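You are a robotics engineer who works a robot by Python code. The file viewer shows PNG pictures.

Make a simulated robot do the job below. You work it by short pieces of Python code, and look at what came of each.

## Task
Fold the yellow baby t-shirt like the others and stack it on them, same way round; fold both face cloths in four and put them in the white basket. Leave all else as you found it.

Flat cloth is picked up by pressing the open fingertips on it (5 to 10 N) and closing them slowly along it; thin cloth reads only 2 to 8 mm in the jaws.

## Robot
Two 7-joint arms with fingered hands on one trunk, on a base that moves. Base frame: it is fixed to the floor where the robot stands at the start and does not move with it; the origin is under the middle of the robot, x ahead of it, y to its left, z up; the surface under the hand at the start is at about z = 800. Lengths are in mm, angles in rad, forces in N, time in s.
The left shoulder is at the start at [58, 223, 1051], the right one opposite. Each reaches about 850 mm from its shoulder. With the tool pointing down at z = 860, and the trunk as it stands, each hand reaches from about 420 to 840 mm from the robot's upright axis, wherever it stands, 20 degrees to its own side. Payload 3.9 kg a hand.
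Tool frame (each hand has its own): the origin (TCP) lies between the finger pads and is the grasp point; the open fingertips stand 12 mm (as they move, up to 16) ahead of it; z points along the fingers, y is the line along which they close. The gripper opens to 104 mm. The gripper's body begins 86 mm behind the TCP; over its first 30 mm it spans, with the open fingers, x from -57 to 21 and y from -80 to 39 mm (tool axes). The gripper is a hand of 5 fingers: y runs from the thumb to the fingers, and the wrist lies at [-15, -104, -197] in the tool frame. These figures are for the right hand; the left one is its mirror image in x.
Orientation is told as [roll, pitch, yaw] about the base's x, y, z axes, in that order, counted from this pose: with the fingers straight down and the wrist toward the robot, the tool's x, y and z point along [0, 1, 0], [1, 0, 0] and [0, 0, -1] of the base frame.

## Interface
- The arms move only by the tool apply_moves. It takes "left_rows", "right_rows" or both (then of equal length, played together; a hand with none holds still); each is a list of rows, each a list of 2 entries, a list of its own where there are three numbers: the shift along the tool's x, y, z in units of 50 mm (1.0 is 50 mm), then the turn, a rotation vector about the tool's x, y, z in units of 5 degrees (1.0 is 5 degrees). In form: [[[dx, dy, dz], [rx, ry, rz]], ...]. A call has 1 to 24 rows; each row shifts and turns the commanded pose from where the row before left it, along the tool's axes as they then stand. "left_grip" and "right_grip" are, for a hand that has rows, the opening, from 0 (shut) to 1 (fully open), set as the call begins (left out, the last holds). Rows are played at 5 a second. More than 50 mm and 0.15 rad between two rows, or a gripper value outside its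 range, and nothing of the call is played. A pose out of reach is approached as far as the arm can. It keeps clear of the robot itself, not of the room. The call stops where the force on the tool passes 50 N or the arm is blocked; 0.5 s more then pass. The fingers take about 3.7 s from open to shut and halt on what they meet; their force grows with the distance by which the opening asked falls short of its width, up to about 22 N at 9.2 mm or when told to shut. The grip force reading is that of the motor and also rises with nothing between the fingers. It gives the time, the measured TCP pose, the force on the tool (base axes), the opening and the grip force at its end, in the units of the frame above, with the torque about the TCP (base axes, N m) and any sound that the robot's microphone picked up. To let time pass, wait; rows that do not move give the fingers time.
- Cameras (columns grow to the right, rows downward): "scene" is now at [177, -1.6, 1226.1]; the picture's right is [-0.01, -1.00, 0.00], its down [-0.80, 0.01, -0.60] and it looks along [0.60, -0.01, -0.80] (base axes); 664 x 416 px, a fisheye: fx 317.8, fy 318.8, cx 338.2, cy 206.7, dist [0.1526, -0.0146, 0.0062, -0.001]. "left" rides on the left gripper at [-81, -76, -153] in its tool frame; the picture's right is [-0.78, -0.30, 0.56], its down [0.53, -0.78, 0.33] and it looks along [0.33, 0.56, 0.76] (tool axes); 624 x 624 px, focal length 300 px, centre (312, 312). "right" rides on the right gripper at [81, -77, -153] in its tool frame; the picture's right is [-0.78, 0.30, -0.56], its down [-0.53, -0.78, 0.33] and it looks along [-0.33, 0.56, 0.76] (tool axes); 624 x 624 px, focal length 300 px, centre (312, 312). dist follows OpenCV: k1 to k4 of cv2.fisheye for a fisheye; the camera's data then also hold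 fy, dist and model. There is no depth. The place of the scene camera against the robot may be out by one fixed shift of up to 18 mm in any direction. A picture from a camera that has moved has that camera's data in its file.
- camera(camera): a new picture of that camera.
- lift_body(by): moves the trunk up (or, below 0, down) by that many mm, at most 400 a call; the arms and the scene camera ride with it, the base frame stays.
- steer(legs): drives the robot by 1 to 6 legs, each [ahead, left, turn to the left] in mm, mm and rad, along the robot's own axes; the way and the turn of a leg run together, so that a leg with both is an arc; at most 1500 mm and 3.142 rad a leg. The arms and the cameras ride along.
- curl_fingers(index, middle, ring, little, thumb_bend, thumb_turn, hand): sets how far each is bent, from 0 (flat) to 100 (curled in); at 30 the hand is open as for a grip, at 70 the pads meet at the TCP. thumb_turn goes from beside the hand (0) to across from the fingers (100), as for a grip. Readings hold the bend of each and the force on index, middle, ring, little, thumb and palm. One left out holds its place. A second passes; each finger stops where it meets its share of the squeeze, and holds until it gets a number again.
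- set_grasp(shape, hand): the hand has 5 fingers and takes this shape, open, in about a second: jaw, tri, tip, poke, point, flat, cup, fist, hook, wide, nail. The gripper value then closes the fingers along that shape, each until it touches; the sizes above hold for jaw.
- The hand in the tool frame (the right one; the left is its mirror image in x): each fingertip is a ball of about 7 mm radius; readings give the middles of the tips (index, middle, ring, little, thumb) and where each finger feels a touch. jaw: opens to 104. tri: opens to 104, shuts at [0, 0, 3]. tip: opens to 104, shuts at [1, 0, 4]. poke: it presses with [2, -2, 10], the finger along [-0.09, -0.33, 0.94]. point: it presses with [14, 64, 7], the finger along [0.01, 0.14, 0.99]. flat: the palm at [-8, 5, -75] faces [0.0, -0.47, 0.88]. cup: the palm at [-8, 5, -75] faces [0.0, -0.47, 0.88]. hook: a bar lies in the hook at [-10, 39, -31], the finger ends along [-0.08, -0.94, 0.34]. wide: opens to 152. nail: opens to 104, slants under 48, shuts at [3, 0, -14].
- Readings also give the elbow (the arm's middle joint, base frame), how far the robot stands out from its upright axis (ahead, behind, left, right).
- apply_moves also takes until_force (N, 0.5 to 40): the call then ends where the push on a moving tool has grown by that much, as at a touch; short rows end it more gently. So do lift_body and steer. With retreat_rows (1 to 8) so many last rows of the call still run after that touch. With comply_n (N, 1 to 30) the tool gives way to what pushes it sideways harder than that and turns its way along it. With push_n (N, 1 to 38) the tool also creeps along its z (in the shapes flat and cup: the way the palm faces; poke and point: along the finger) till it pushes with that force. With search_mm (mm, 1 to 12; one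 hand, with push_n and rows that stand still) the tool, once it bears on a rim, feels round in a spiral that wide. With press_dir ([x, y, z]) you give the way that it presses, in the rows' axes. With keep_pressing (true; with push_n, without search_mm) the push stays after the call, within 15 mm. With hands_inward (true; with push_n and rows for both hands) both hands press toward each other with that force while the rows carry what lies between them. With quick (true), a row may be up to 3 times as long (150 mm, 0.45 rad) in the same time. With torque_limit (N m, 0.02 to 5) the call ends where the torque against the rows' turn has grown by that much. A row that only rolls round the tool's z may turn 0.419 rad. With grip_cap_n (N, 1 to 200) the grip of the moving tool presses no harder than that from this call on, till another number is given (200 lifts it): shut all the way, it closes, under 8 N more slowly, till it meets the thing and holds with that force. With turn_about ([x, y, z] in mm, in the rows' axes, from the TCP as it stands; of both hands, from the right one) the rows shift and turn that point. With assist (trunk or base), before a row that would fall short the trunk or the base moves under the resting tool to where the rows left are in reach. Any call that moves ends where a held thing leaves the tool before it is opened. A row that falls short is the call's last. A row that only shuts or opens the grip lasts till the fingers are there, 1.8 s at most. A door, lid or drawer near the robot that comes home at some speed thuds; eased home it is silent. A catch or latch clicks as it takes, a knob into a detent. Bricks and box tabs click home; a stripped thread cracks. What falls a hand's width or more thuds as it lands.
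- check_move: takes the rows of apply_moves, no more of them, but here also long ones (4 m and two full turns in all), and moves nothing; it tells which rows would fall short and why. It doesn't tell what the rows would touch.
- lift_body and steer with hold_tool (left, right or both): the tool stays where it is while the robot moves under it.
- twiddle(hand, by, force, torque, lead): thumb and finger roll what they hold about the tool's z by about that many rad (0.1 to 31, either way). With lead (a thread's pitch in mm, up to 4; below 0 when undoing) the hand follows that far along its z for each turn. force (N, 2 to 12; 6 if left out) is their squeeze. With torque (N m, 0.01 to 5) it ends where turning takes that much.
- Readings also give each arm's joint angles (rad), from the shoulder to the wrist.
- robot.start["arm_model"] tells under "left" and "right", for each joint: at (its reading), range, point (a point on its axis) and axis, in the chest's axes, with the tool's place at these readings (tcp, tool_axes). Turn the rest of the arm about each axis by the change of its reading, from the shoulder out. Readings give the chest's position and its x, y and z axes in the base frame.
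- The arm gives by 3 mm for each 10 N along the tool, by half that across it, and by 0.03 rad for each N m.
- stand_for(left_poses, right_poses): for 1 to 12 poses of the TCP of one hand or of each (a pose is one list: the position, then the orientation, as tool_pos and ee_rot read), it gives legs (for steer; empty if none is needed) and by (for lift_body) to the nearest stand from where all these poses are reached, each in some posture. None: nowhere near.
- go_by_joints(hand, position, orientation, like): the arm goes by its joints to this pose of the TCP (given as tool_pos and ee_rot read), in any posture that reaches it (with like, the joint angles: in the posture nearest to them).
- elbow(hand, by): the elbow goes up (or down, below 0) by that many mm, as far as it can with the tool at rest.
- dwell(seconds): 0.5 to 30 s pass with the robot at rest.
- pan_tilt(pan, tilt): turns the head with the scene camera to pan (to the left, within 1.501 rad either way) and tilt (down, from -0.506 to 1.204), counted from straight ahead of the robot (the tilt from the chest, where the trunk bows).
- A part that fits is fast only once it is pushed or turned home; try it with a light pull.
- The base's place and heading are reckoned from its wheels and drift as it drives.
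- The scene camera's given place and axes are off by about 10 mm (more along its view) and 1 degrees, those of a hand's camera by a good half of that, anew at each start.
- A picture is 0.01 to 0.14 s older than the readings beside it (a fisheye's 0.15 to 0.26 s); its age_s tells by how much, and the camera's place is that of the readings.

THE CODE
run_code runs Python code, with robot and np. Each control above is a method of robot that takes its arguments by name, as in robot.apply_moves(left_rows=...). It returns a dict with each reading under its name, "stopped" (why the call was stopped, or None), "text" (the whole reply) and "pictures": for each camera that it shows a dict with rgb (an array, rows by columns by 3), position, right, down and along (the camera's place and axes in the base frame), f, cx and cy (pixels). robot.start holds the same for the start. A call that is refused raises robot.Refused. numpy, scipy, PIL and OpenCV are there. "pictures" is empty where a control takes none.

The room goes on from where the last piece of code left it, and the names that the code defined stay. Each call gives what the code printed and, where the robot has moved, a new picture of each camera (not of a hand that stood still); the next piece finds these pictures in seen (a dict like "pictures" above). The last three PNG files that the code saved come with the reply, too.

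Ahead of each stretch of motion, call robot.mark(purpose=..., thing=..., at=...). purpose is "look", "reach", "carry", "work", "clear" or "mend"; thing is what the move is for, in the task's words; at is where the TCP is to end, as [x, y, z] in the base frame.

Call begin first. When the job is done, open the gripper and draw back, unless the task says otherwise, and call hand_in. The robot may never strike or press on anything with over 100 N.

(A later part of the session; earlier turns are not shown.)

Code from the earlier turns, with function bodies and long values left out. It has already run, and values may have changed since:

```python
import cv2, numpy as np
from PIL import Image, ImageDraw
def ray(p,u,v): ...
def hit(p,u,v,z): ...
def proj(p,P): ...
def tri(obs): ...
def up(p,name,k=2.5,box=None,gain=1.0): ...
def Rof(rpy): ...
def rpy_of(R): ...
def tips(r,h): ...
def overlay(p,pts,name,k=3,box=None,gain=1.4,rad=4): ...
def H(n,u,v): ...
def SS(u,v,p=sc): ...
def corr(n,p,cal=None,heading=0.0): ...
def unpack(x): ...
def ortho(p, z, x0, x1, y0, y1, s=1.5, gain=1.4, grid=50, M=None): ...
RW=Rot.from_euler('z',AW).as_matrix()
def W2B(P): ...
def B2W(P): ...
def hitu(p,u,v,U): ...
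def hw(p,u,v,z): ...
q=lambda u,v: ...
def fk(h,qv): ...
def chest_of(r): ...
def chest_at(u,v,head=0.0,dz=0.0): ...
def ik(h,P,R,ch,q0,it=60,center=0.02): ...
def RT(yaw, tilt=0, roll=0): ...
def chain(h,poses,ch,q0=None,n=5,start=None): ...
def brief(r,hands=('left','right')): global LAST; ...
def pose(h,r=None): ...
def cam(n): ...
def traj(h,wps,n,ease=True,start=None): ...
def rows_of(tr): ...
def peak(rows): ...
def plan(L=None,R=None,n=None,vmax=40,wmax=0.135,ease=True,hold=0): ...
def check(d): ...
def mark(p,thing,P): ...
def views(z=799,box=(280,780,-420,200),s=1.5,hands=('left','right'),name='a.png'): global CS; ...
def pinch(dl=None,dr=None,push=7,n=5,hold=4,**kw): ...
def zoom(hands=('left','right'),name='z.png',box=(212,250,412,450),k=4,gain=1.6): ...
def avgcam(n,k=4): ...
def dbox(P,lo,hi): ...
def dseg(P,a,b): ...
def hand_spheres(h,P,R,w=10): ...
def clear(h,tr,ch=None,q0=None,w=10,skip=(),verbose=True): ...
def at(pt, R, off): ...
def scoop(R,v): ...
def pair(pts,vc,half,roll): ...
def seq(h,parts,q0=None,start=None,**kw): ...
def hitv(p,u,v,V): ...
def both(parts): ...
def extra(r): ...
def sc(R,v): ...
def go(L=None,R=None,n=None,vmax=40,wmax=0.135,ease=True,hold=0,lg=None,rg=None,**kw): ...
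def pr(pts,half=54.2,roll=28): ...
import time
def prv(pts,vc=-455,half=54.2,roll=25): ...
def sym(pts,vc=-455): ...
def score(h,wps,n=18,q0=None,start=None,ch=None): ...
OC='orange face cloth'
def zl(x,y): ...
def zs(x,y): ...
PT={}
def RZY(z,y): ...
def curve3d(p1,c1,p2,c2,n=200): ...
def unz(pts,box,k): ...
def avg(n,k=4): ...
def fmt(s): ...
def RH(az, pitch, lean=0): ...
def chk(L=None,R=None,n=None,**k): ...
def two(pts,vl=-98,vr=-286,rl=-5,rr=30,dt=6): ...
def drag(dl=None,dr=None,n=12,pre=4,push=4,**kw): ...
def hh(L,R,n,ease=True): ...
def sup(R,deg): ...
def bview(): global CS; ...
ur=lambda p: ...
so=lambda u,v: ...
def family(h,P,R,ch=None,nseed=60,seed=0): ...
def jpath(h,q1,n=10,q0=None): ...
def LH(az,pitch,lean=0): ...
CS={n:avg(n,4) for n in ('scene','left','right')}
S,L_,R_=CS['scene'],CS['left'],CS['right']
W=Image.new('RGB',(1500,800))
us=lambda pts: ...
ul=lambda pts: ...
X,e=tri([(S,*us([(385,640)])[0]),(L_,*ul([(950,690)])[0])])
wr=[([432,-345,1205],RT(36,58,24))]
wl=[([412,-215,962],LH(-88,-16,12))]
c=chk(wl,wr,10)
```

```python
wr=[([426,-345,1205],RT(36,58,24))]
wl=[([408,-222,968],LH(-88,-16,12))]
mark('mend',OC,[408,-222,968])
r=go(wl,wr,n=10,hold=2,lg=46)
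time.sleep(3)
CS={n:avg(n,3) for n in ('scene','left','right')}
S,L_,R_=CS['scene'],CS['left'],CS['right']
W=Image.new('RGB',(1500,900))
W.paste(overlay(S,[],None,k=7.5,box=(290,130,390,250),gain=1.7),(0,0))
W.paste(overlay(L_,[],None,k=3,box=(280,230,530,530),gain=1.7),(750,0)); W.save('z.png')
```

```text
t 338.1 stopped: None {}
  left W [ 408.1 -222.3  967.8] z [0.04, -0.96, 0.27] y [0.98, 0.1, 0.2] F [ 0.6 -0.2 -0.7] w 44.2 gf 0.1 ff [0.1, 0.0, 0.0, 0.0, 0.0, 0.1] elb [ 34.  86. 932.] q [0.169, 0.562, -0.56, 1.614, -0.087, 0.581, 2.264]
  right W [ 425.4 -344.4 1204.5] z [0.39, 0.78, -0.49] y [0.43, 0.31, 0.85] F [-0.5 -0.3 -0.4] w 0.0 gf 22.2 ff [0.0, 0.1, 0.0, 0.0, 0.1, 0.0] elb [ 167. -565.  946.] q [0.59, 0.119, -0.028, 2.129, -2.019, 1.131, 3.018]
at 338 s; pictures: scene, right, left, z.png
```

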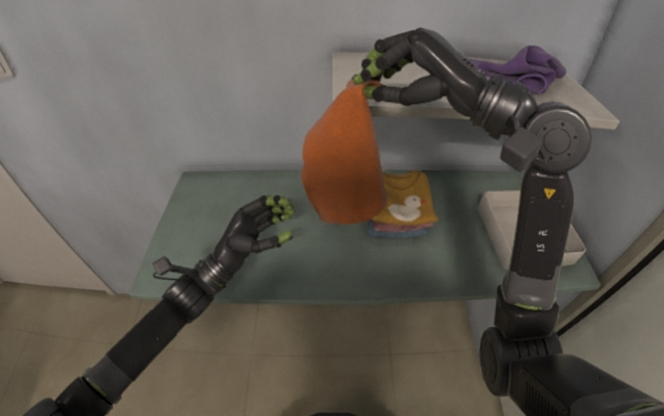

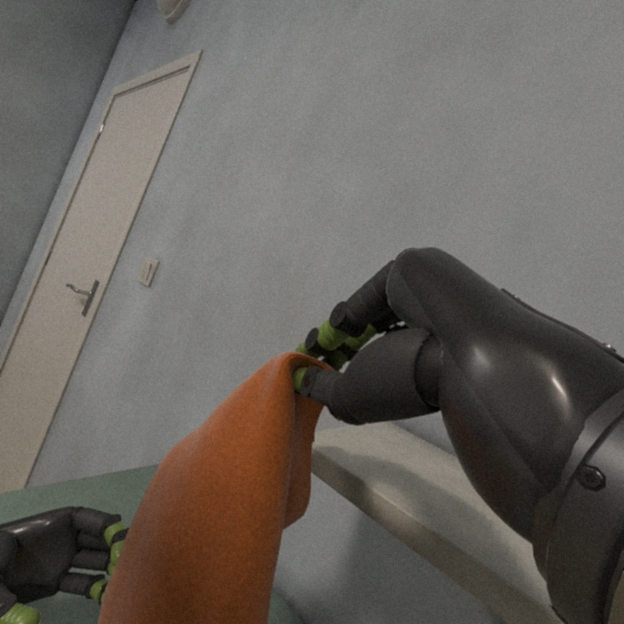

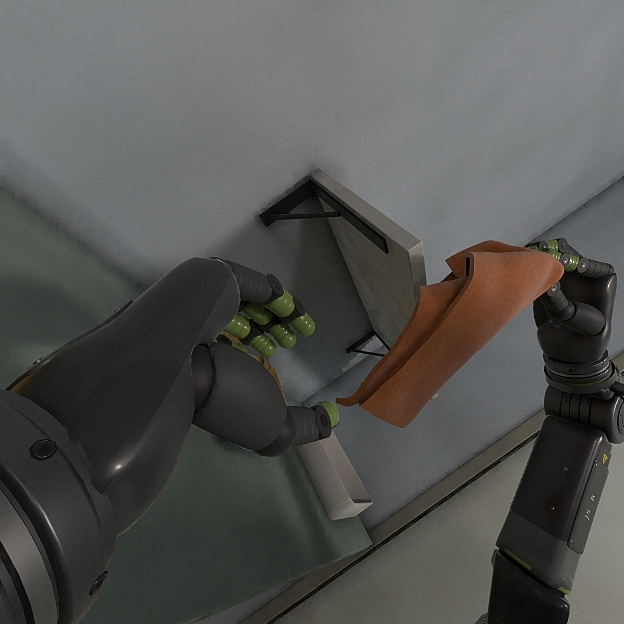

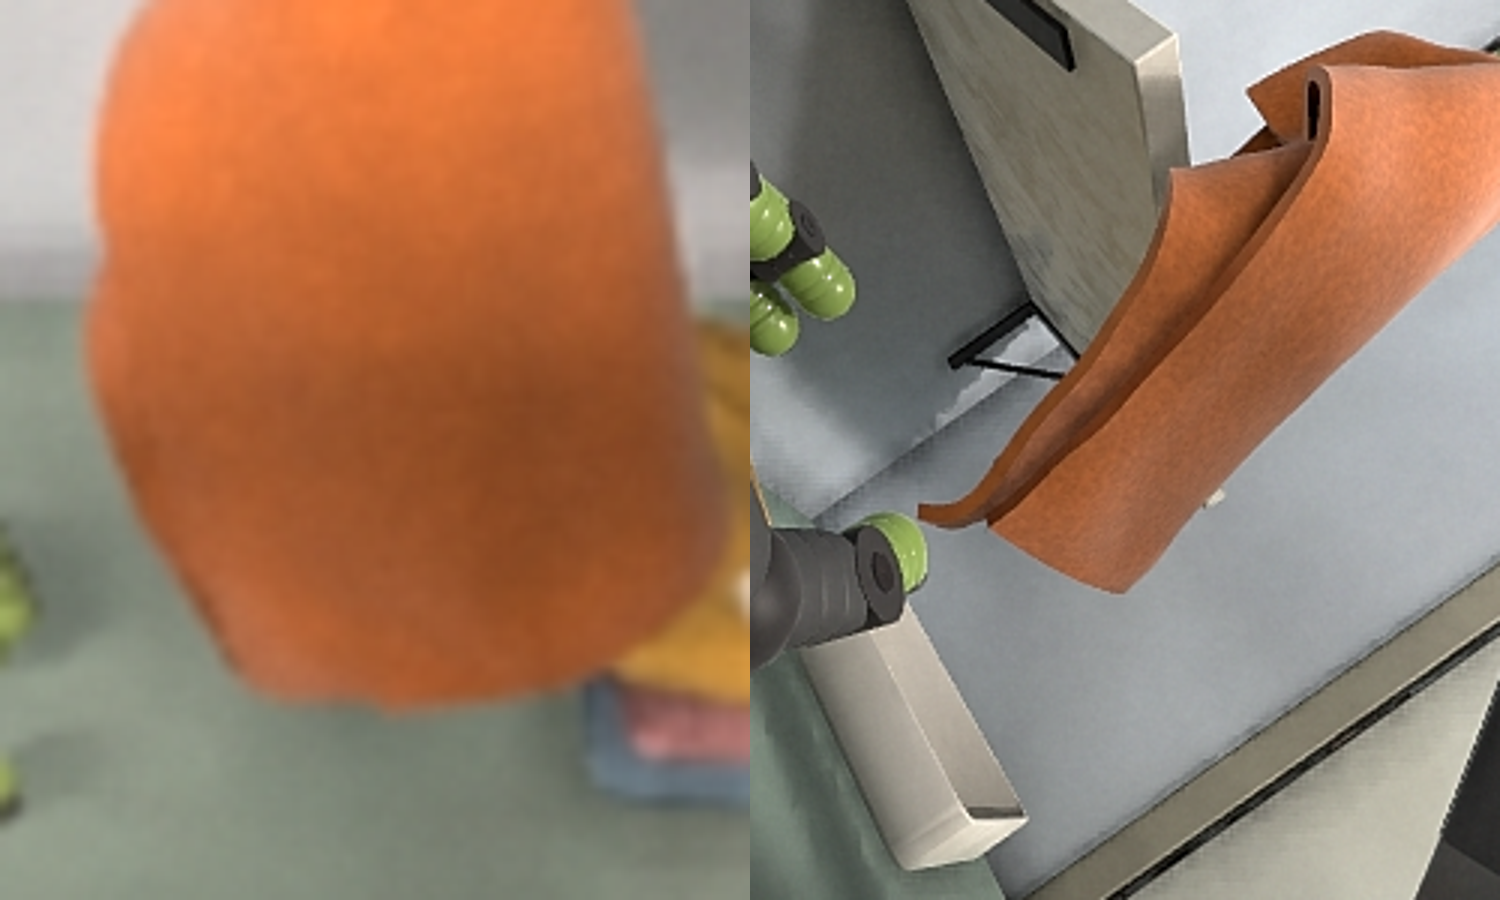

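```python
us=lambda pts: unz(pts,(290,130),7.5)
ul=lambda pts: unz([(x-750,y) for x,y in pts],(280,230),3)
for nm,a,b in [('B1',(255,695),(990,524)),('B2',(392,713),(990,524)),('C1',(255,695),(920,515)),('C2',(392,713),(920,515))]:
    X,e=tri([(S,*us([a])[0]),(L_,*ul([b])[0])]); print(nm,B2W(X).round(),np.round(e,1))
out=us([(88,330),(100,420),(140,520),(190,610),(225,665),(255,695),(320,702),(392,713),(470,705),(560,685),(640,635),(700,570)])
print('near long'); curve3d(L_,ul([(1020,490),(1070,450),(1130,390),(1200,310)]),S,out)
print('far long'); curve3d(L_,ul([(960,512),(995,475),(1040,415),(1100,335)]),S,out)
print('bottom'); curve3d(L_,ul([(1020,545),(1060,572),(1115,592)]),S,out)
```

```text
B1 [ 394. -286.  979.] [1.2 1.2]
B2 [ 400. -315.  975.] [7. 7.]
C1 [ 407. -286.  965.] [1.4 1.4]
C2 [ 414. -315.  959.] [7.5 7.5]
near long
[370. 393.] [(0.39, [395.0, -278.0, 991.0], np.float64(0.2))]
[386. 380.] [(0.33, [394.0, -273.0, 1007.0], np.float64(0.1))]
[406. 360.] [(0.24, [395.0, -266.0, 1026.0], np.float64(0.1))]
[430. 333.] [(0.13, [398.0, -259.0, 1050.0], np.float64(0.0))]
far long
[350. 400.] [(0.42, [401.0, -283.0, 976.0], np.float64(0.1)), (0.99, [443.0, -391.0, 968.0], np.float64(2.0))]
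[361. 388.] [(0.37, [401.0, -276.0, 988.0], np.float64(0.2))]
[376. 368.] [(0.29, [404.0, -269.0, 1006.0], np.float64(0.1))]
[396. 341.] [(0.18, [408.0, -261.0, 1029.0], np.float64(0.1))]
bottom
[370. 411.] [(0.48, [389.0, -292.0, 983.0], np.float64(0.0)), (0.95, [419.0, -381.0, 981.0], np.float64(0.1))]
[383. 420.] [(0.56, [382.0, -308.0, 988.0], np.float64(0.1)), (0.88, [400.0, -367.0, 988.0], np.float64(0.0))]
[401. 427.] [(0.63, [374.0, -321.0, 997.0], np.float64(0.0)), (0.81, [382.0, -354.0, 998.0], np.float64(0.0))]
at 338 s; pictures: none, as the robot has not moved
```

```python
RLB=LH(-98,-16,12); PLB=np.array([394,-292,1006.]); zz=(RW.T@RLB)[:,2]
wl=[(PLB-zz*45,RLB),(PLB,RLB)]
seq('left',[(wl,8)]); print(hh(wl,None,8)); c=chk(wl,None,8); print(c); assert 'every row' in c
mark('mend',OC,PLB)
r=go(wl,None,n=8,lg=36)
p1=cam('left')
r=go([(PLB+zz*1,RLB)],None,n=3,hold=5,lg=0)
p2=cam('left')
W=Image.new('RGB',(1500,750))
for i,p in enumerate((p1,p2)): W.paste(overlay(p,[],None,k=3,box=(230,220,480,470),gain=1.6),(750*i,0))
W.save('z.png')
```

```text
left ik (np.float64(0.0), 8) margin (np.float64(0.6), 'j7', 5) {'counter': (29, 'wrist', 0)} elbow end [ 77.  78. 940.]
    q [0.33, 0.54, -0.74, 1.66, -0.14, 0.51, 2.39]
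(148, 'tcp', 'tcp', 8)
every row is in reach
t 340.4 stopped: None {}
  left W [ 394.2 -292.1 1006.3] z [-0.13, -0.95, 0.28] y [0.98, -0.08, 0.2] F [ 0.3 -0.2 -0.8] w 37.1 gf 0.0 ff [0.0, 0.0, 0.0, 0.0, 0.1, 0.1] elb [ 78.  79. 941.] q [0.333, 0.548, -0.742, 1.674, -0.12, 0.506, 2.374]
t 342.4 stopped: None {}
  left W [ 393.6 -292.7 1006.4] z [-0.14, -0.95, 0.28] y [0.97, -0.09, 0.2] F [ 0.2 -0.  -0.9] w 0.0 gf 22.2 ff [0.1, 0.1, 0.0, 0.0, 0.1, 0.1] elb [ 79.  79. 942.] q [0.34, 0.548, -0.747, 1.665, -0.124, 0.52, 2.374]
at 342 s; pictures: scene, left, z.png
```

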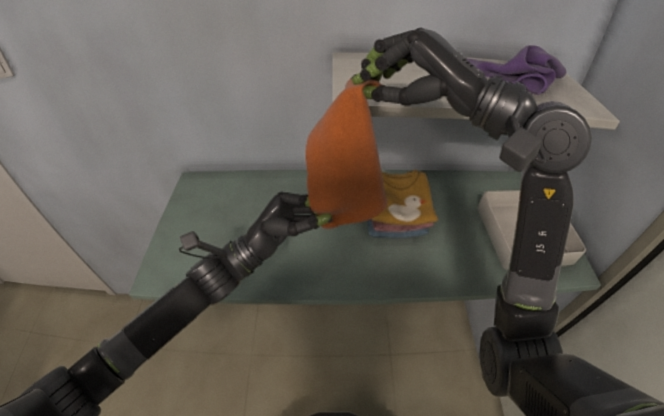

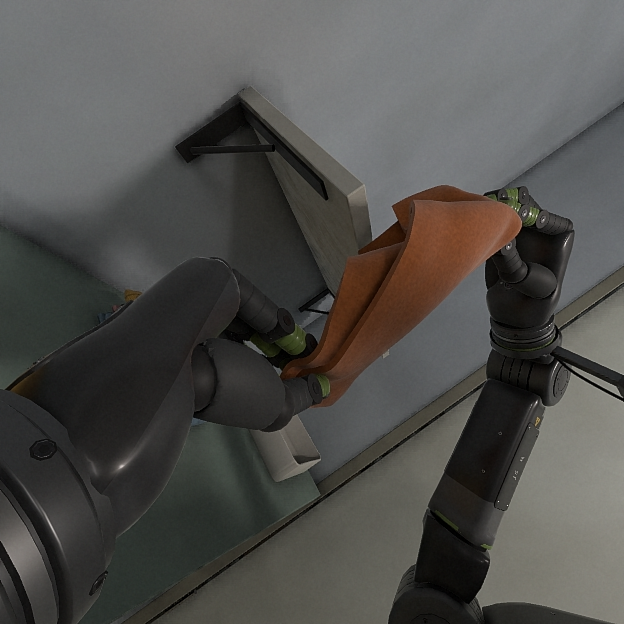

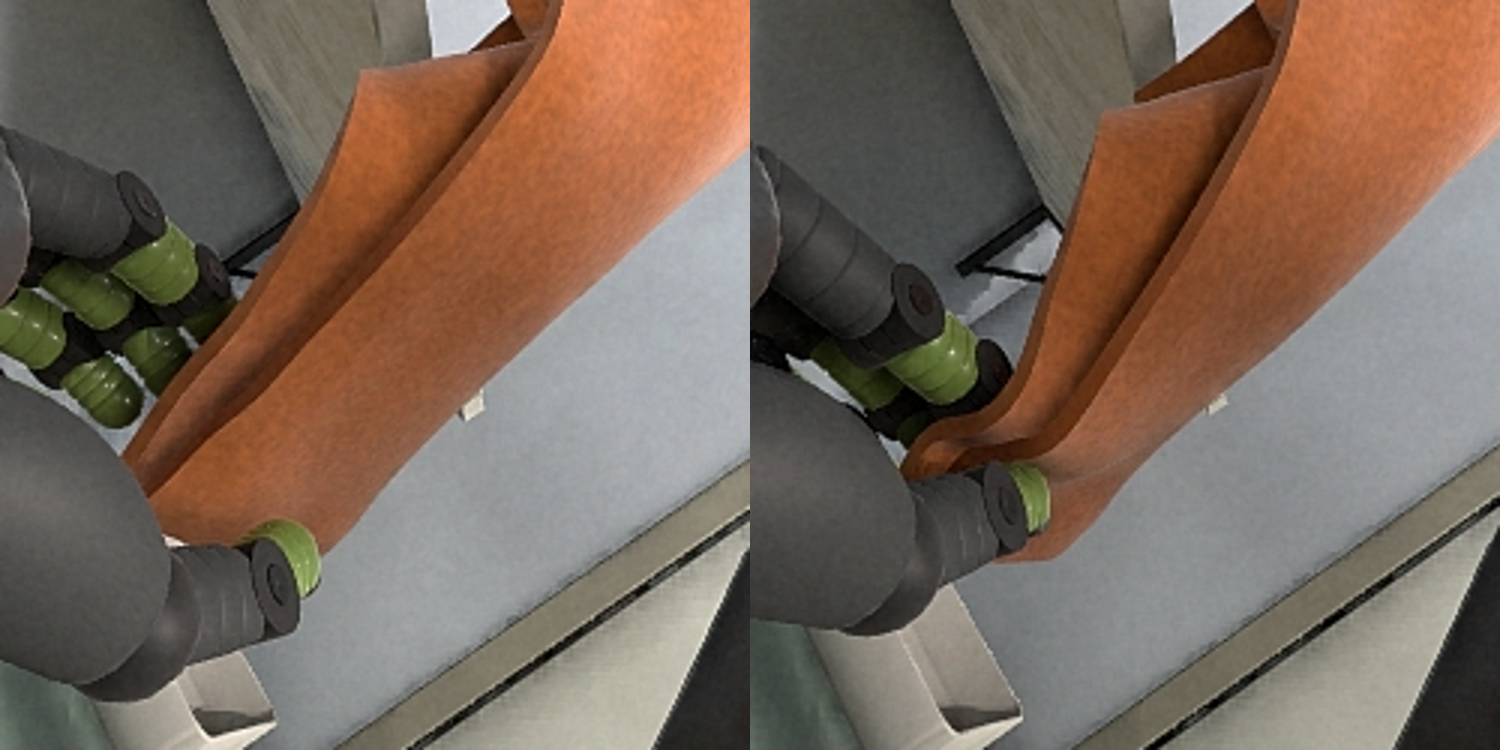

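```python
wl=[([425,-228,1070],LH(-75,10,30)),([468,-175,1135],RT(-30,42,-25))]
wr=[([424,-365,1105],RT(30,68,24)),([420,-338,1015],RT(22,82,24))]
both([(wl,wr,14)]); print(hh(wl,wr,14)); print(fmt(score('left',wl)),fmt(score('right',wr))); c=chk(wl,wr,14); print(c)
tl,tr=traj('left',wl,14),traj('right',wr,14); print([round(np.linalg.norm(a[0]-b[0])) for a,b in zip(tl,tr)])
qv=score('right',wr)[4]
for w in ([([400,-375,1000],RH(40,-8,55)),([385,-400,985],RH(32,5,35))],[([400,-375,1000],RH(35,-15,55)),([385,-400,985],RH(30,0,35))]):
    print(fmt(score('right',w,q0=qv,start=tr[-1])))
```

```text
left ik (np.float64(0.0), 14) margin (np.float64(0.46), 'j4', 7) {'counter': (58, 'wrist', 0)} elbow end [ 128.  210. 1228.]
right ik (np.float64(0.0), 14) margin (np.float64(0.02), 'j7', 0) {} elbow end [ -16. -469.  886.]
(84, 'tcp', 'tcp', 6)
([5.0, 0.2, 0.46, 0.0], [1.75, 1.14, -1.81, 1.96, -0.29, 0.06, 2.2]) ([4.3, 0.13, 0.02, 0.0], [-0.01, -0.16, 0.04, 1.84, -1.25, 0.84, 1.48])
every row is in reach
[207, 199, 186, 170, 156, 148, 144, 145, 150, 158, 169, 181, 193, 202, 208]
([2.8, 0.09, 0.17, 0.0], [-0.38, -0.23, -0.13, 2.09, -0.43, 0.14, 1.18])
([3.5, 0.1, 0.14, 0.0], [-0.37, -0.24, -0.14, 2.02, -0.11, 0.28, 0.88])
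at 343 s; pictures: scene
```

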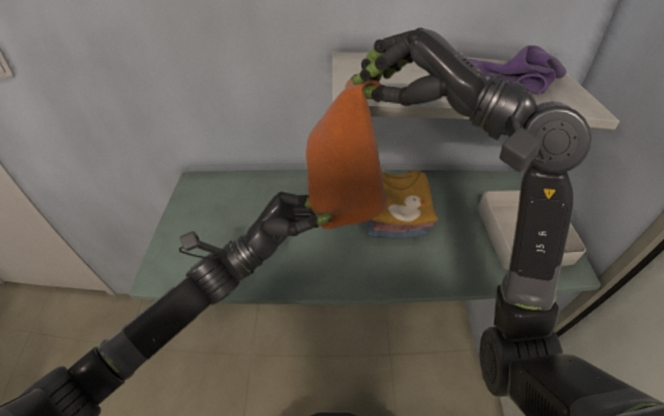

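```python
wl=[([425,-228,1070],LH(-75,10,30)),([468,-175,1135],RT(-26,34,-20))]
print(fmt(score('left',wl))); c=chk(wl,wr,14); print(c); assert 'every row' in c
mark('mend',OC,[468,-175,1135])
r=go(wl,wr,n=14)
wl2=[([474,-172,1142],RT(-22,32,-17),.3),([505,-180,1160],RT(0,30,-5),.65),([525,-200,1162],RT(35,38,-5),1)]
wr2=[([416,-342,1012],RT(22,82,24),.3),([392,-385,1000],RH(42,-8,62),.65),([385,-410,985],RH(35,2,40),1)]
both([(wl2,wr2,18)]); print(hh(wl2,wr2,18,False)); print(fmt(score('left',wl2)),fmt(score('right',wr2))); c=chk(wl2,wr2,18,ease=False); print(c)
```

```text
([6.8, 0.27, 0.28, 0.0], [2.21, 1.01, -2.29, 2.03, 0.29, -0.12, 1.83])
every row is in reach
t 347.1 stopped: None {}
  left W [ 467.4 -173.9 1135.4] z [0.32, -0.54, -0.78] y [0.75, -0.36, 0.56] F [ 0.5 -0.3 -1.2] w 0.0 gf 21.9 ff [0.0, 0.0, 0.0, 0.0, 0.0, 0.0] elb [ 132.  193. 1302.] q [2.192, 1.03, -2.253, 2.037, 0.463, -0.134, 1.653]
  right W [ 421.2 -338.2 1015.2] z [0.68, 0.72, -0.13] y [0.13, 0.06, 0.99] F [-0.8  0.3  0.5] w 0.0 gf 22.8 ff [0.1, 0.2, 0.0, 0.0, 0.0, 0.0] elb [ -11. -537.  881.] q [0.002, 0.044, -0.127, 1.845, -0.998, 0.642, 1.347]
left ik (np.float64(0.0), 18) margin (np.float64(0.28), 'j3', 6) {} elbow end [ 246.  -35. 1386.]
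right ik (np.float64(0.0), 18) margin (np.float64(0.22), 'j2', 12) {} elbow end [-122. -470.  900.]
(149, 'tcp', 'tcp', 0)
([4.2, 0.15, 0.28, 0.0], [2.2, 0.18, -2.15, 1.79, 0.91, -1.66, 2.18]) ([2.4, 0.09, 0.22, 0.0], [-0.34, -0.16, -0.08, 2.03, -0.52, 0.27, 1.33])
every row is in reach
at 347 s; pictures: scene, right, left
```

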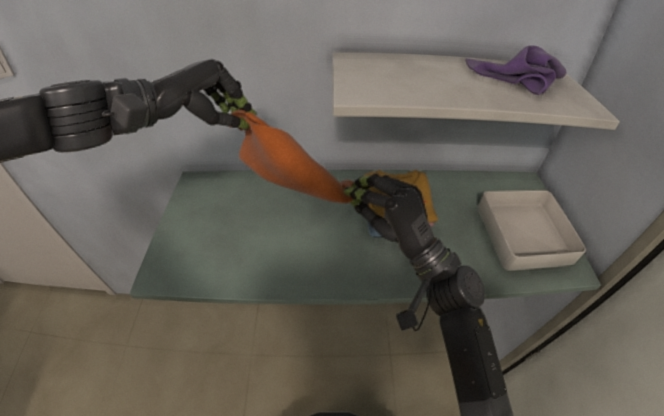

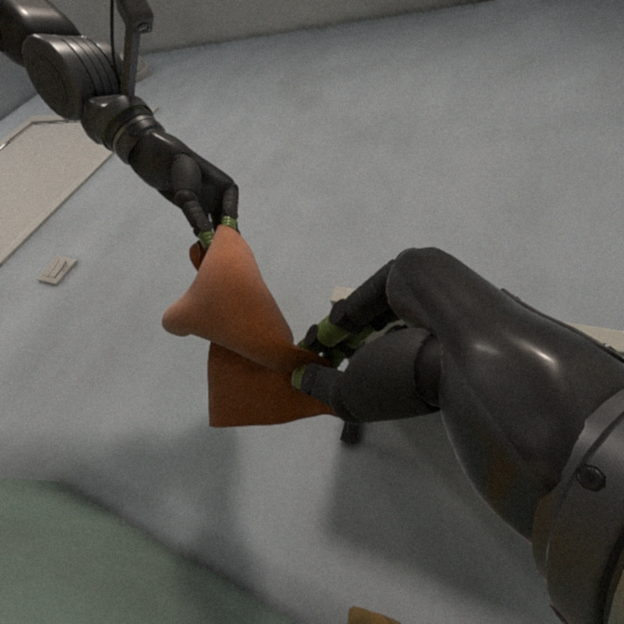

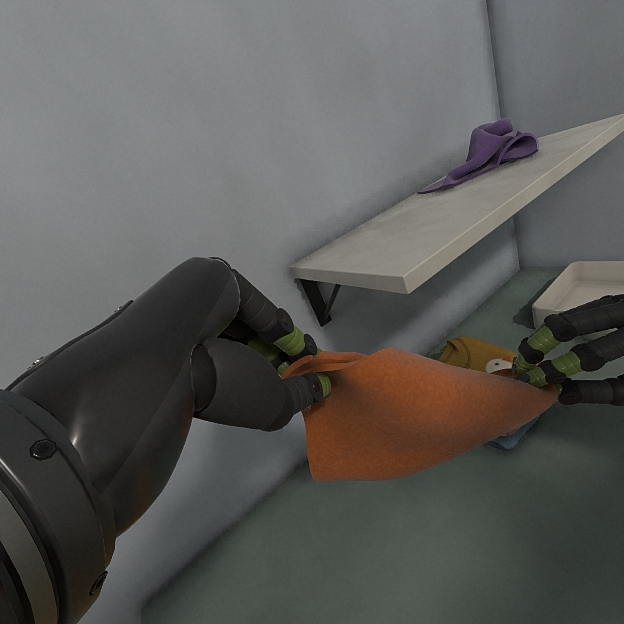

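```python
mark('mend',OC,[385,-410,985])
r=go(wl2,wr2,n=18,ease=False,hold=2,rg=36)
time.sleep(3)
CS={n:avg(n,3) for n in ('scene','left','right')}
S,L_,R_=CS['scene'],CS['left'],CS['right']
W=Image.new('RGB',(1500,1000))
W.paste(overlay(S,[],None,k=6,box=(235,85,355,250),gain=1.6),(0,0))
W.paste(overlay(R_,[],None,k=2.6,box=(0,150,288,534),gain=1.8),(750,0)); W.save('z.png')
```

```text
t 352.4 stopped: None {}
  left W [ 524.9 -200.5 1161.9] z [0.55, 0.28, -0.78] y [0.64, 0.45, 0.62] F [ 0.2  0.4 -0.5] w 0.0 gf 21.7 ff [0.1, 0.0, 0.0, 0.0, 0.0, 0.0] elb [ 252.  -29. 1377.] q [2.164, 0.208, -2.11, 1.798, 0.873, -1.695, 2.159]
  right W [ 384.8 -409.8  985. ] z [0.82, 0.57, -0.03] y [0.45, -0.62, 0.64] F [-0.4 -0.1  0. ] w 36.8 gf 0.1 ff [0.0, 0.0, 0.0, 0.1, 0.0, 0.1] elb [-120. -498.  896.] q [-0.335, -0.075, -0.147, 2.033, -0.11, 0.25, 0.953]
at 356 s; pictures: scene, right, left, z.png
```

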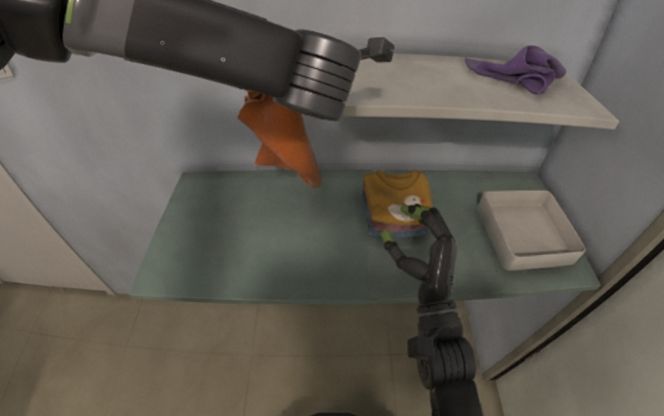

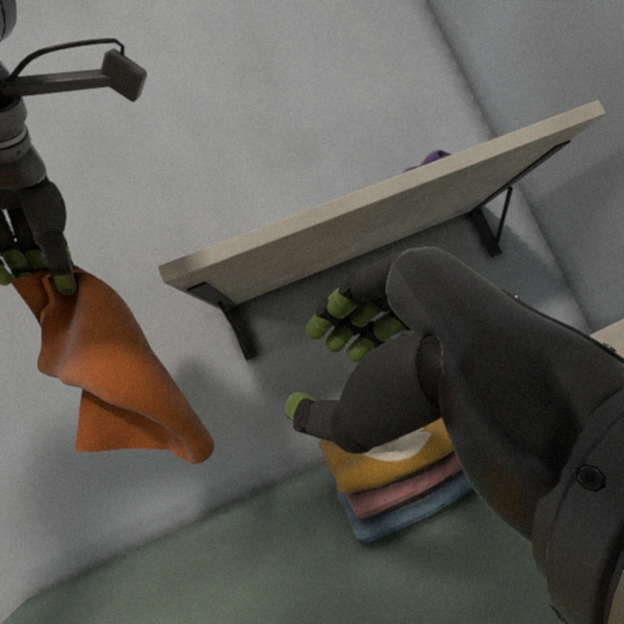

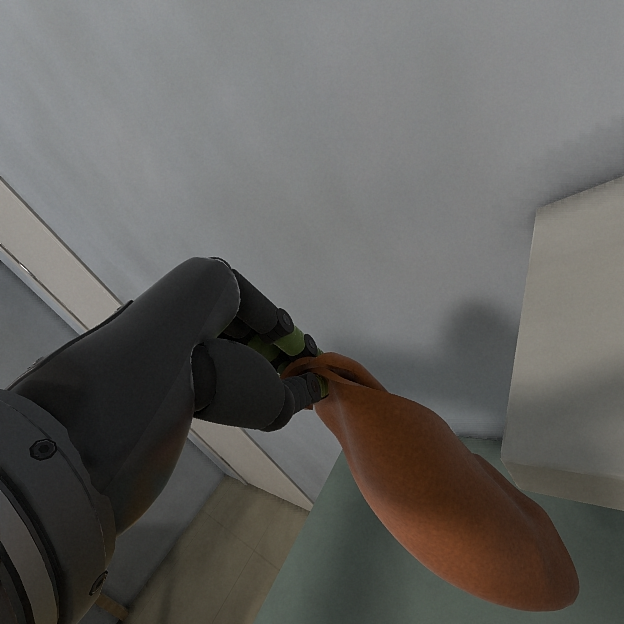

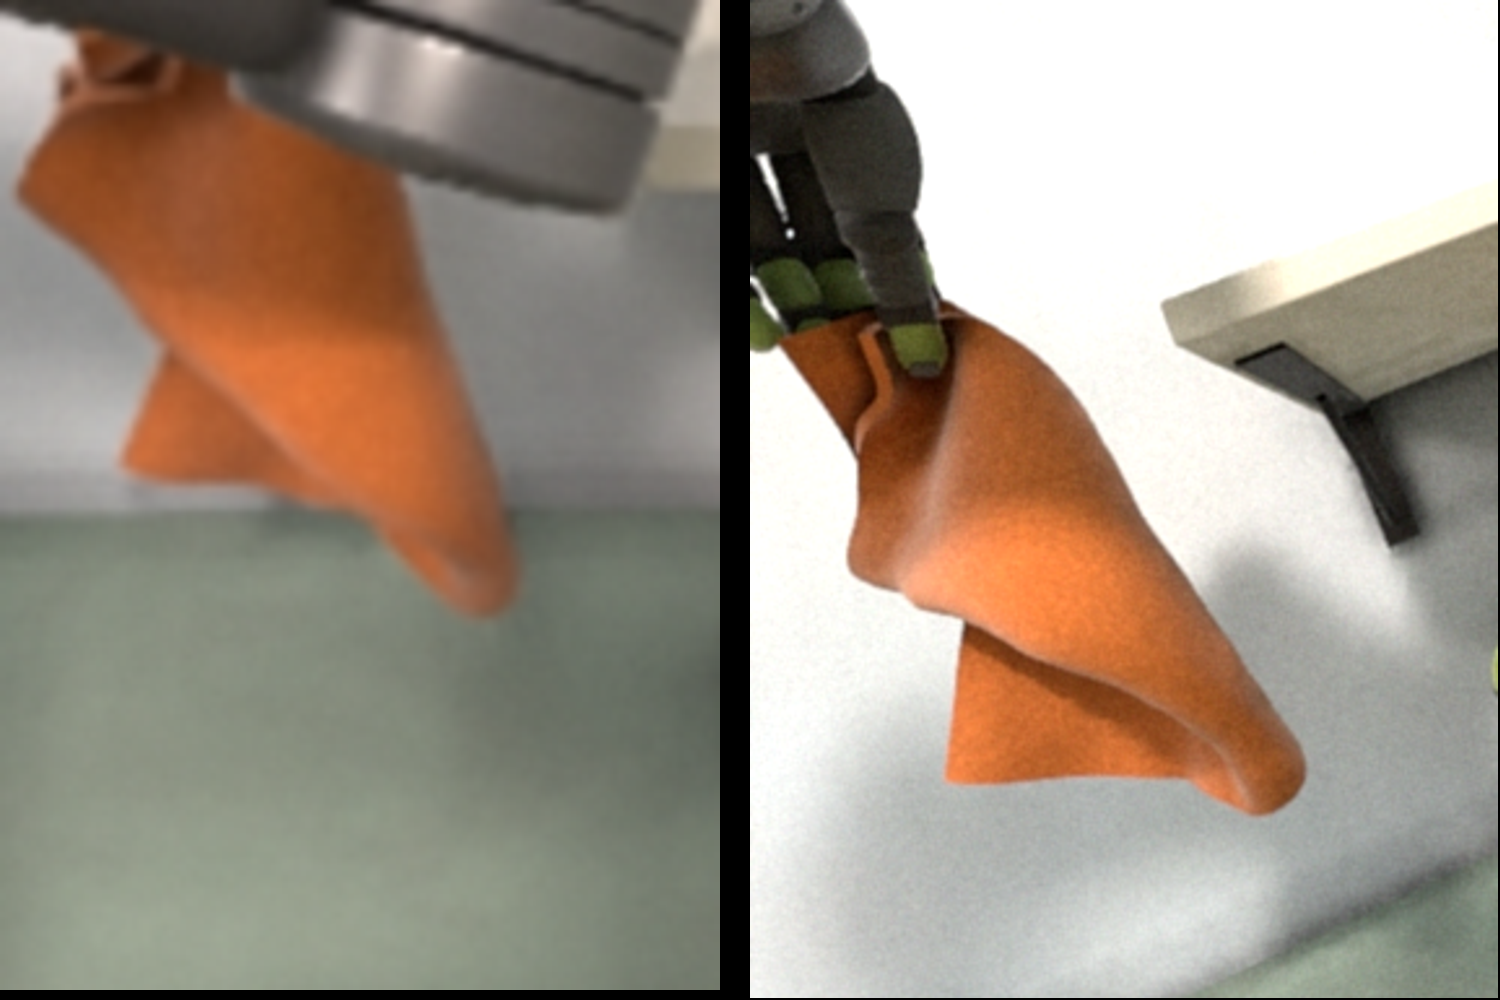

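```python
for R in (RT(-45,20,50),RT(-40,15,60),RT(-50,25,62)):
    wl=[([520,-190,1160],R)]
    print((RW.T@R).round(2).T.tolist(),fmt(score('left',wl)),chk(wl,None,14))
seq('left',[(wl,14)])
```

```text
[[0.27, 0.64, 0.72], [0.66, -0.66, 0.34], [0.7, 0.39, -0.6]] ([2.9, 0.08, 0.26, 0.0], [2.33, 0.46, -2.3, 2.04, 0.52, -1.03, 1.19]) every row is in reach
[[0.15, 0.53, 0.84], [0.74, -0.62, 0.26], [0.66, 0.58, -0.48]] ([2.4, 0.08, 0.26, 0.0], [2.31, 0.3, -2.3, 1.99, 0.62, -1.25, 1.12]) every row is in reach
[[0.12, 0.59, 0.8], [0.58, -0.69, 0.42], [0.8, 0.42, -0.43]] ([2.9, 0.07, 0.23, 0.0], [2.23, 0.45, -2.31, 2.1, 0.24, -1.25, 1.26]) every row is in reach
left ik (np.float64(0.0), 14) margin (np.float64(0.21), 'j3', 12) {} elbow end [ 221.   45. 1384.]
    q [2.25, 0.43, -2.33, 2.1, 0.24, -1.24, 1.28]
at 356 s; pictures: scene
```

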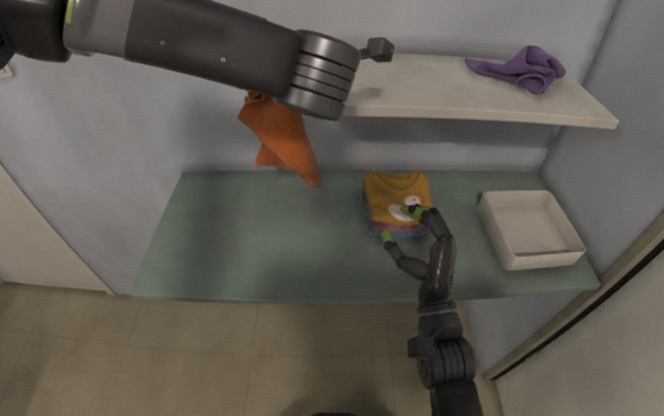

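```python
wl=[([520,-195,1160],RT(-42,12,66))]
c=chk(wl,None,10); print(c); assert 'every row' in c
mark('mend',OC,[520,-195,1160])
r=go(wl,None,n=10,hold=2)
time.sleep(3)
def hview():
    global CS,S,L_,R_
    CS={n:avg(n,3) for n in ('scene','left','right')}
    S,L_,R_=CS['scene'],CS['left'],CS['right']
    W=Image.new('RGB',(1500,1000))
    W.paste(overlay(S,[],None,k=6,box=(225,85,350,250),gain=1.6),(0,0))
    W.paste(overlay(R_,[],None,k=2.6,box=(0,190,288,574),gain=1.6),(750,0)); W.save('z.png')
hview()
```

```text
every row is in reach
Traceback (most recent call last):
  File "code151", line 4, in <module>
    r=go(wl,None,n=10,hold=2)
  File "code59", line 6, in go
    r=robot.apply_moves(**d,**kw)
Refused: row 3 steps farther than a row can; nothing moved
at 356 s; pictures: scene
```

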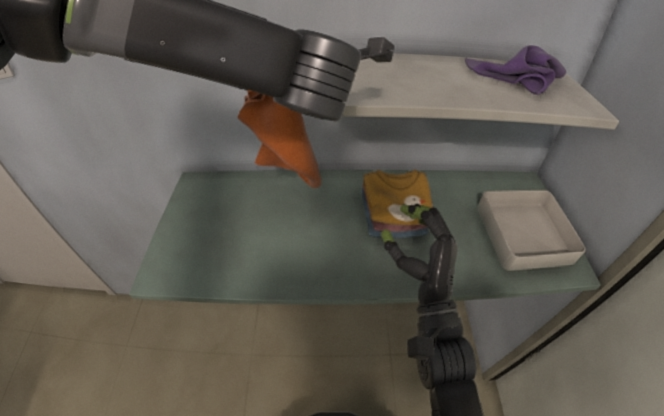

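```python
r=go(wl,None,hold=2)
time.sleep(3)
def hview():
    global CS,S,L_,R_
    CS={n:avg(n,3) for n in ('scene','left','right')}
    S,L_,R_=CS['scene'],CS['left'],CS['right']
    W=Image.new('RGB',(1500,1000))
    W.paste(overlay(S,[],None,k=6,box=(225,85,350,250),gain=1.6),(0,0))
    W.paste(overlay(R_,[],None,k=2.6,box=(0,190,288,574),gain=1.6),(750,0)); W.save('z.png')
hview()
```

```text
t 358.7 stopped: None {}
  left W [ 520.1 -194.9 1159.8] z [0.67, 0.62, -0.39] y [0.73, -0.65, 0.21] F [0.5 0.5 0. ] w 0.0 gf 21.7 ff [0.1, 0.1, 0.0, 0.1, 0.0, 0.1] elb [ 236.    3. 1390.] q [2.231, 0.302, -2.229, 1.993, 0.562, -1.361, 0.99]
at 362 s; pictures: scene, left, z.png
```

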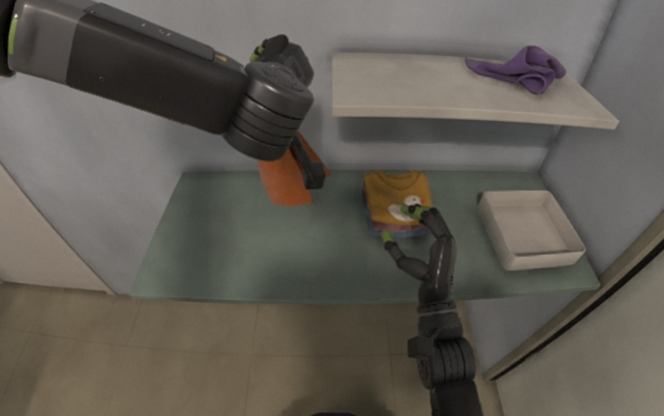

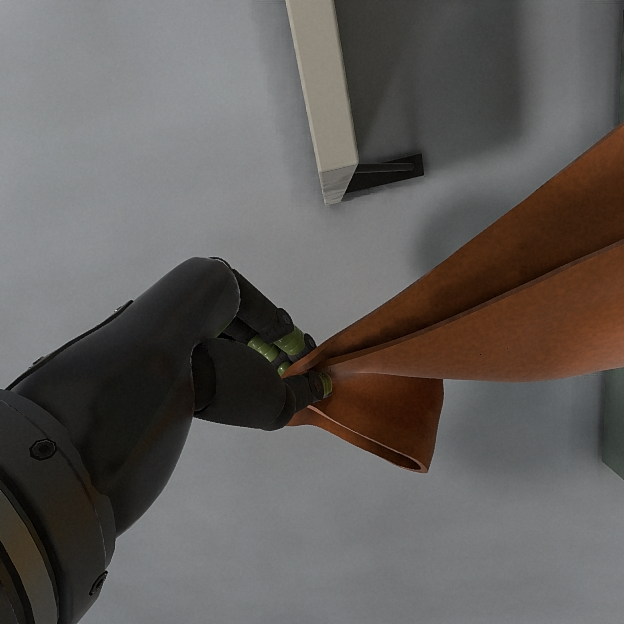

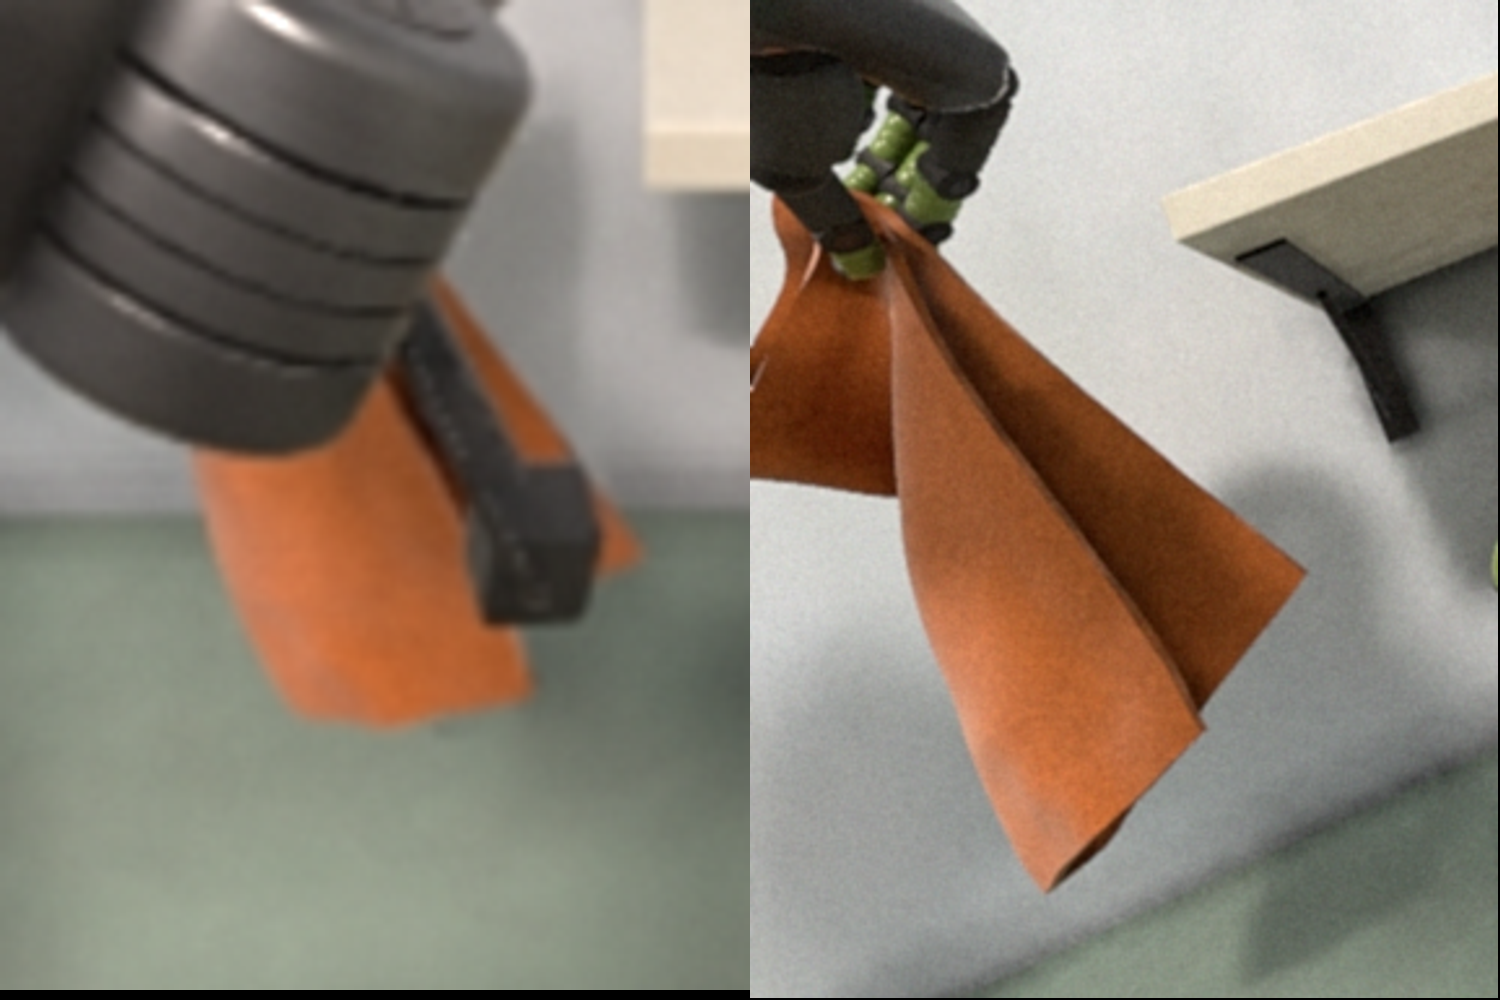

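```python
us=lambda pts: unz(pts,(225,85),6)
ur=lambda pts: unz([(x-750,y) for x,y in pts],(0,190),2.6)
for nm,a,b in [('A',(533,692),(1205,728)),('D',(643,557),(1305,572)),('fold',(300,715),(1047,892)),('fold2',(385,730),(1047,892))]:
    X,e=tri([(S,*us([a])[0]),(R_,*ur([b])[0])]); PT[nm]=B2W(X); print(nm,B2W(X).round(),np.round(e,1))
print('A bottom edge'); curve3d(R_,ur([(1175,760),(1140,800),(1090,850)]),S,us([(533,692),(480,708),(430,722),(385,730),(340,722),(300,715)]))
print('A long edge'); curve3d(R_,ur([(1180,680),(1140,615),(1080,530),(1000,420)]),S,us([(533,692),(522,630),(500,570),(465,500),(420,420),(385,370)]))
curve3d(R_,ur([(1140,615),(1080,530),(1000,420)]),L_,[(330,360),(400,338),(480,305),(560,268),(623,240)])
```

```text
A [ 479. -264.  943.] [0.5 0.5]
D [ 510. -301.  974.] [1.2 1.2]
fold [ 503. -182.  908.] [0.1 0.1]
fold2 [ 476. -210.  921.] [7.6 7.6]
A bottom edge
[163. 482.] [(0.18, [480.0, -251.0, 937.0], np.float64(0.1))]
[150. 497.] [(0.39, [481.0, -235.0, 929.0], np.float64(0.0))]
[130. 516.] [(0.66, [485.0, -212.0, 920.0], np.float64(0.1))]
A long edge
[165. 451.] [(0.08, [474.0, -264.0, 962.0], np.float64(0.0))]
[150. 426.] [(0.21, [467.0, -263.0, 987.0], np.float64(0.0))]
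[126. 393.] [(0.46, [467.0, -255.0, 1020.0], np.float64(0.0))]
[ 96. 351.] [(0.82, [466.0, -242.0, 1063.0], np.float64(1.5))]
[150. 426.] [(0.99, [516.0, -237.0, 984.0], np.float64(0.4))]
[126. 393.] [(0.7, [520.0, -224.0, 1024.0], np.float64(0.0))]
[ 96. 351.] [(0.36, [523.0, -208.0, 1077.0], np.float64(0.0))]
at 362 s; pictures: none, as the robot has not moved
```

```python
RB=RH(64,0,5); RBw=RW.T@RB; PB=np.array([485,-239,955.])
w=[(PB-RBw[:,2]*80,RB),(PB,RB)]
sc=score('right',w); print(fmt(sc)); print(hh(None,w,10)); print(chk(None,w,12))
for Rend in (RT(42,12,-66),RT(20,25,-30),RT(-20,35,10)):
    w2=[([470,-290,1050],RT(0,45,35)),([440,-370,1160],Rend)]
    print(fmt(score('right',w2,q0=sc[4],start=(PB,RB),n=24)))
```

```text
([3.0, 0.05, 0.33, 0.0], [0.15, -0.05, -0.44, 1.63, 0.2, -0.16, 1.31])
(62, 'cam', 'cam', 10)
every row is in reach
([6.3, 0.13, 0.06, 0.0], [1.17, 0.24, -1.12, 2.17, -0.14, -1.94, -0.04])
([5.6, 0.15, 0.0, 0.9], [1.07, 0.15, -0.81, 2.14, -0.06, -2.01, 0.32])
([5.5, 0.16, 0.13, 0.0], [0.77, -0.12, -0.6, 2.2, -0.57, -1.87, 0.57])
at 362 s; pictures: scene
```

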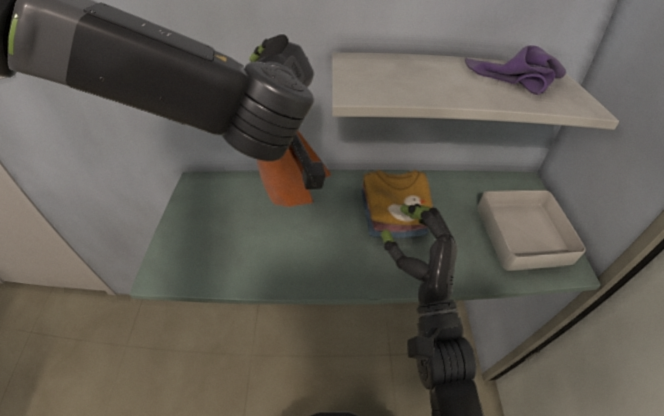

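```python
mark('mend',OC,PB)
r=go(None,w,n=12,rg=27)
p1=cam('right')
overlay(p1,[],'z.png',k=3.5,box=(180,200,480,480),gain=1.7)
```

```text
t 365.7 stopped: None {}
  right W [ 484.3 -240.5  954.2] z [0.43, 0.9, 0.0] y [0.9, -0.43, 0.08] F [-0.5 -0.2 -0.1] w 27.2 gf 0.0 ff [0.0, 0.0, 0.0, 0.1, 0.0, 0.1] elb [  35. -501.  887.] q [0.147, -0.049, -0.438, 1.644, 0.237, -0.161, 1.283]
at 366 s; pictures: scene, right, z.png
```

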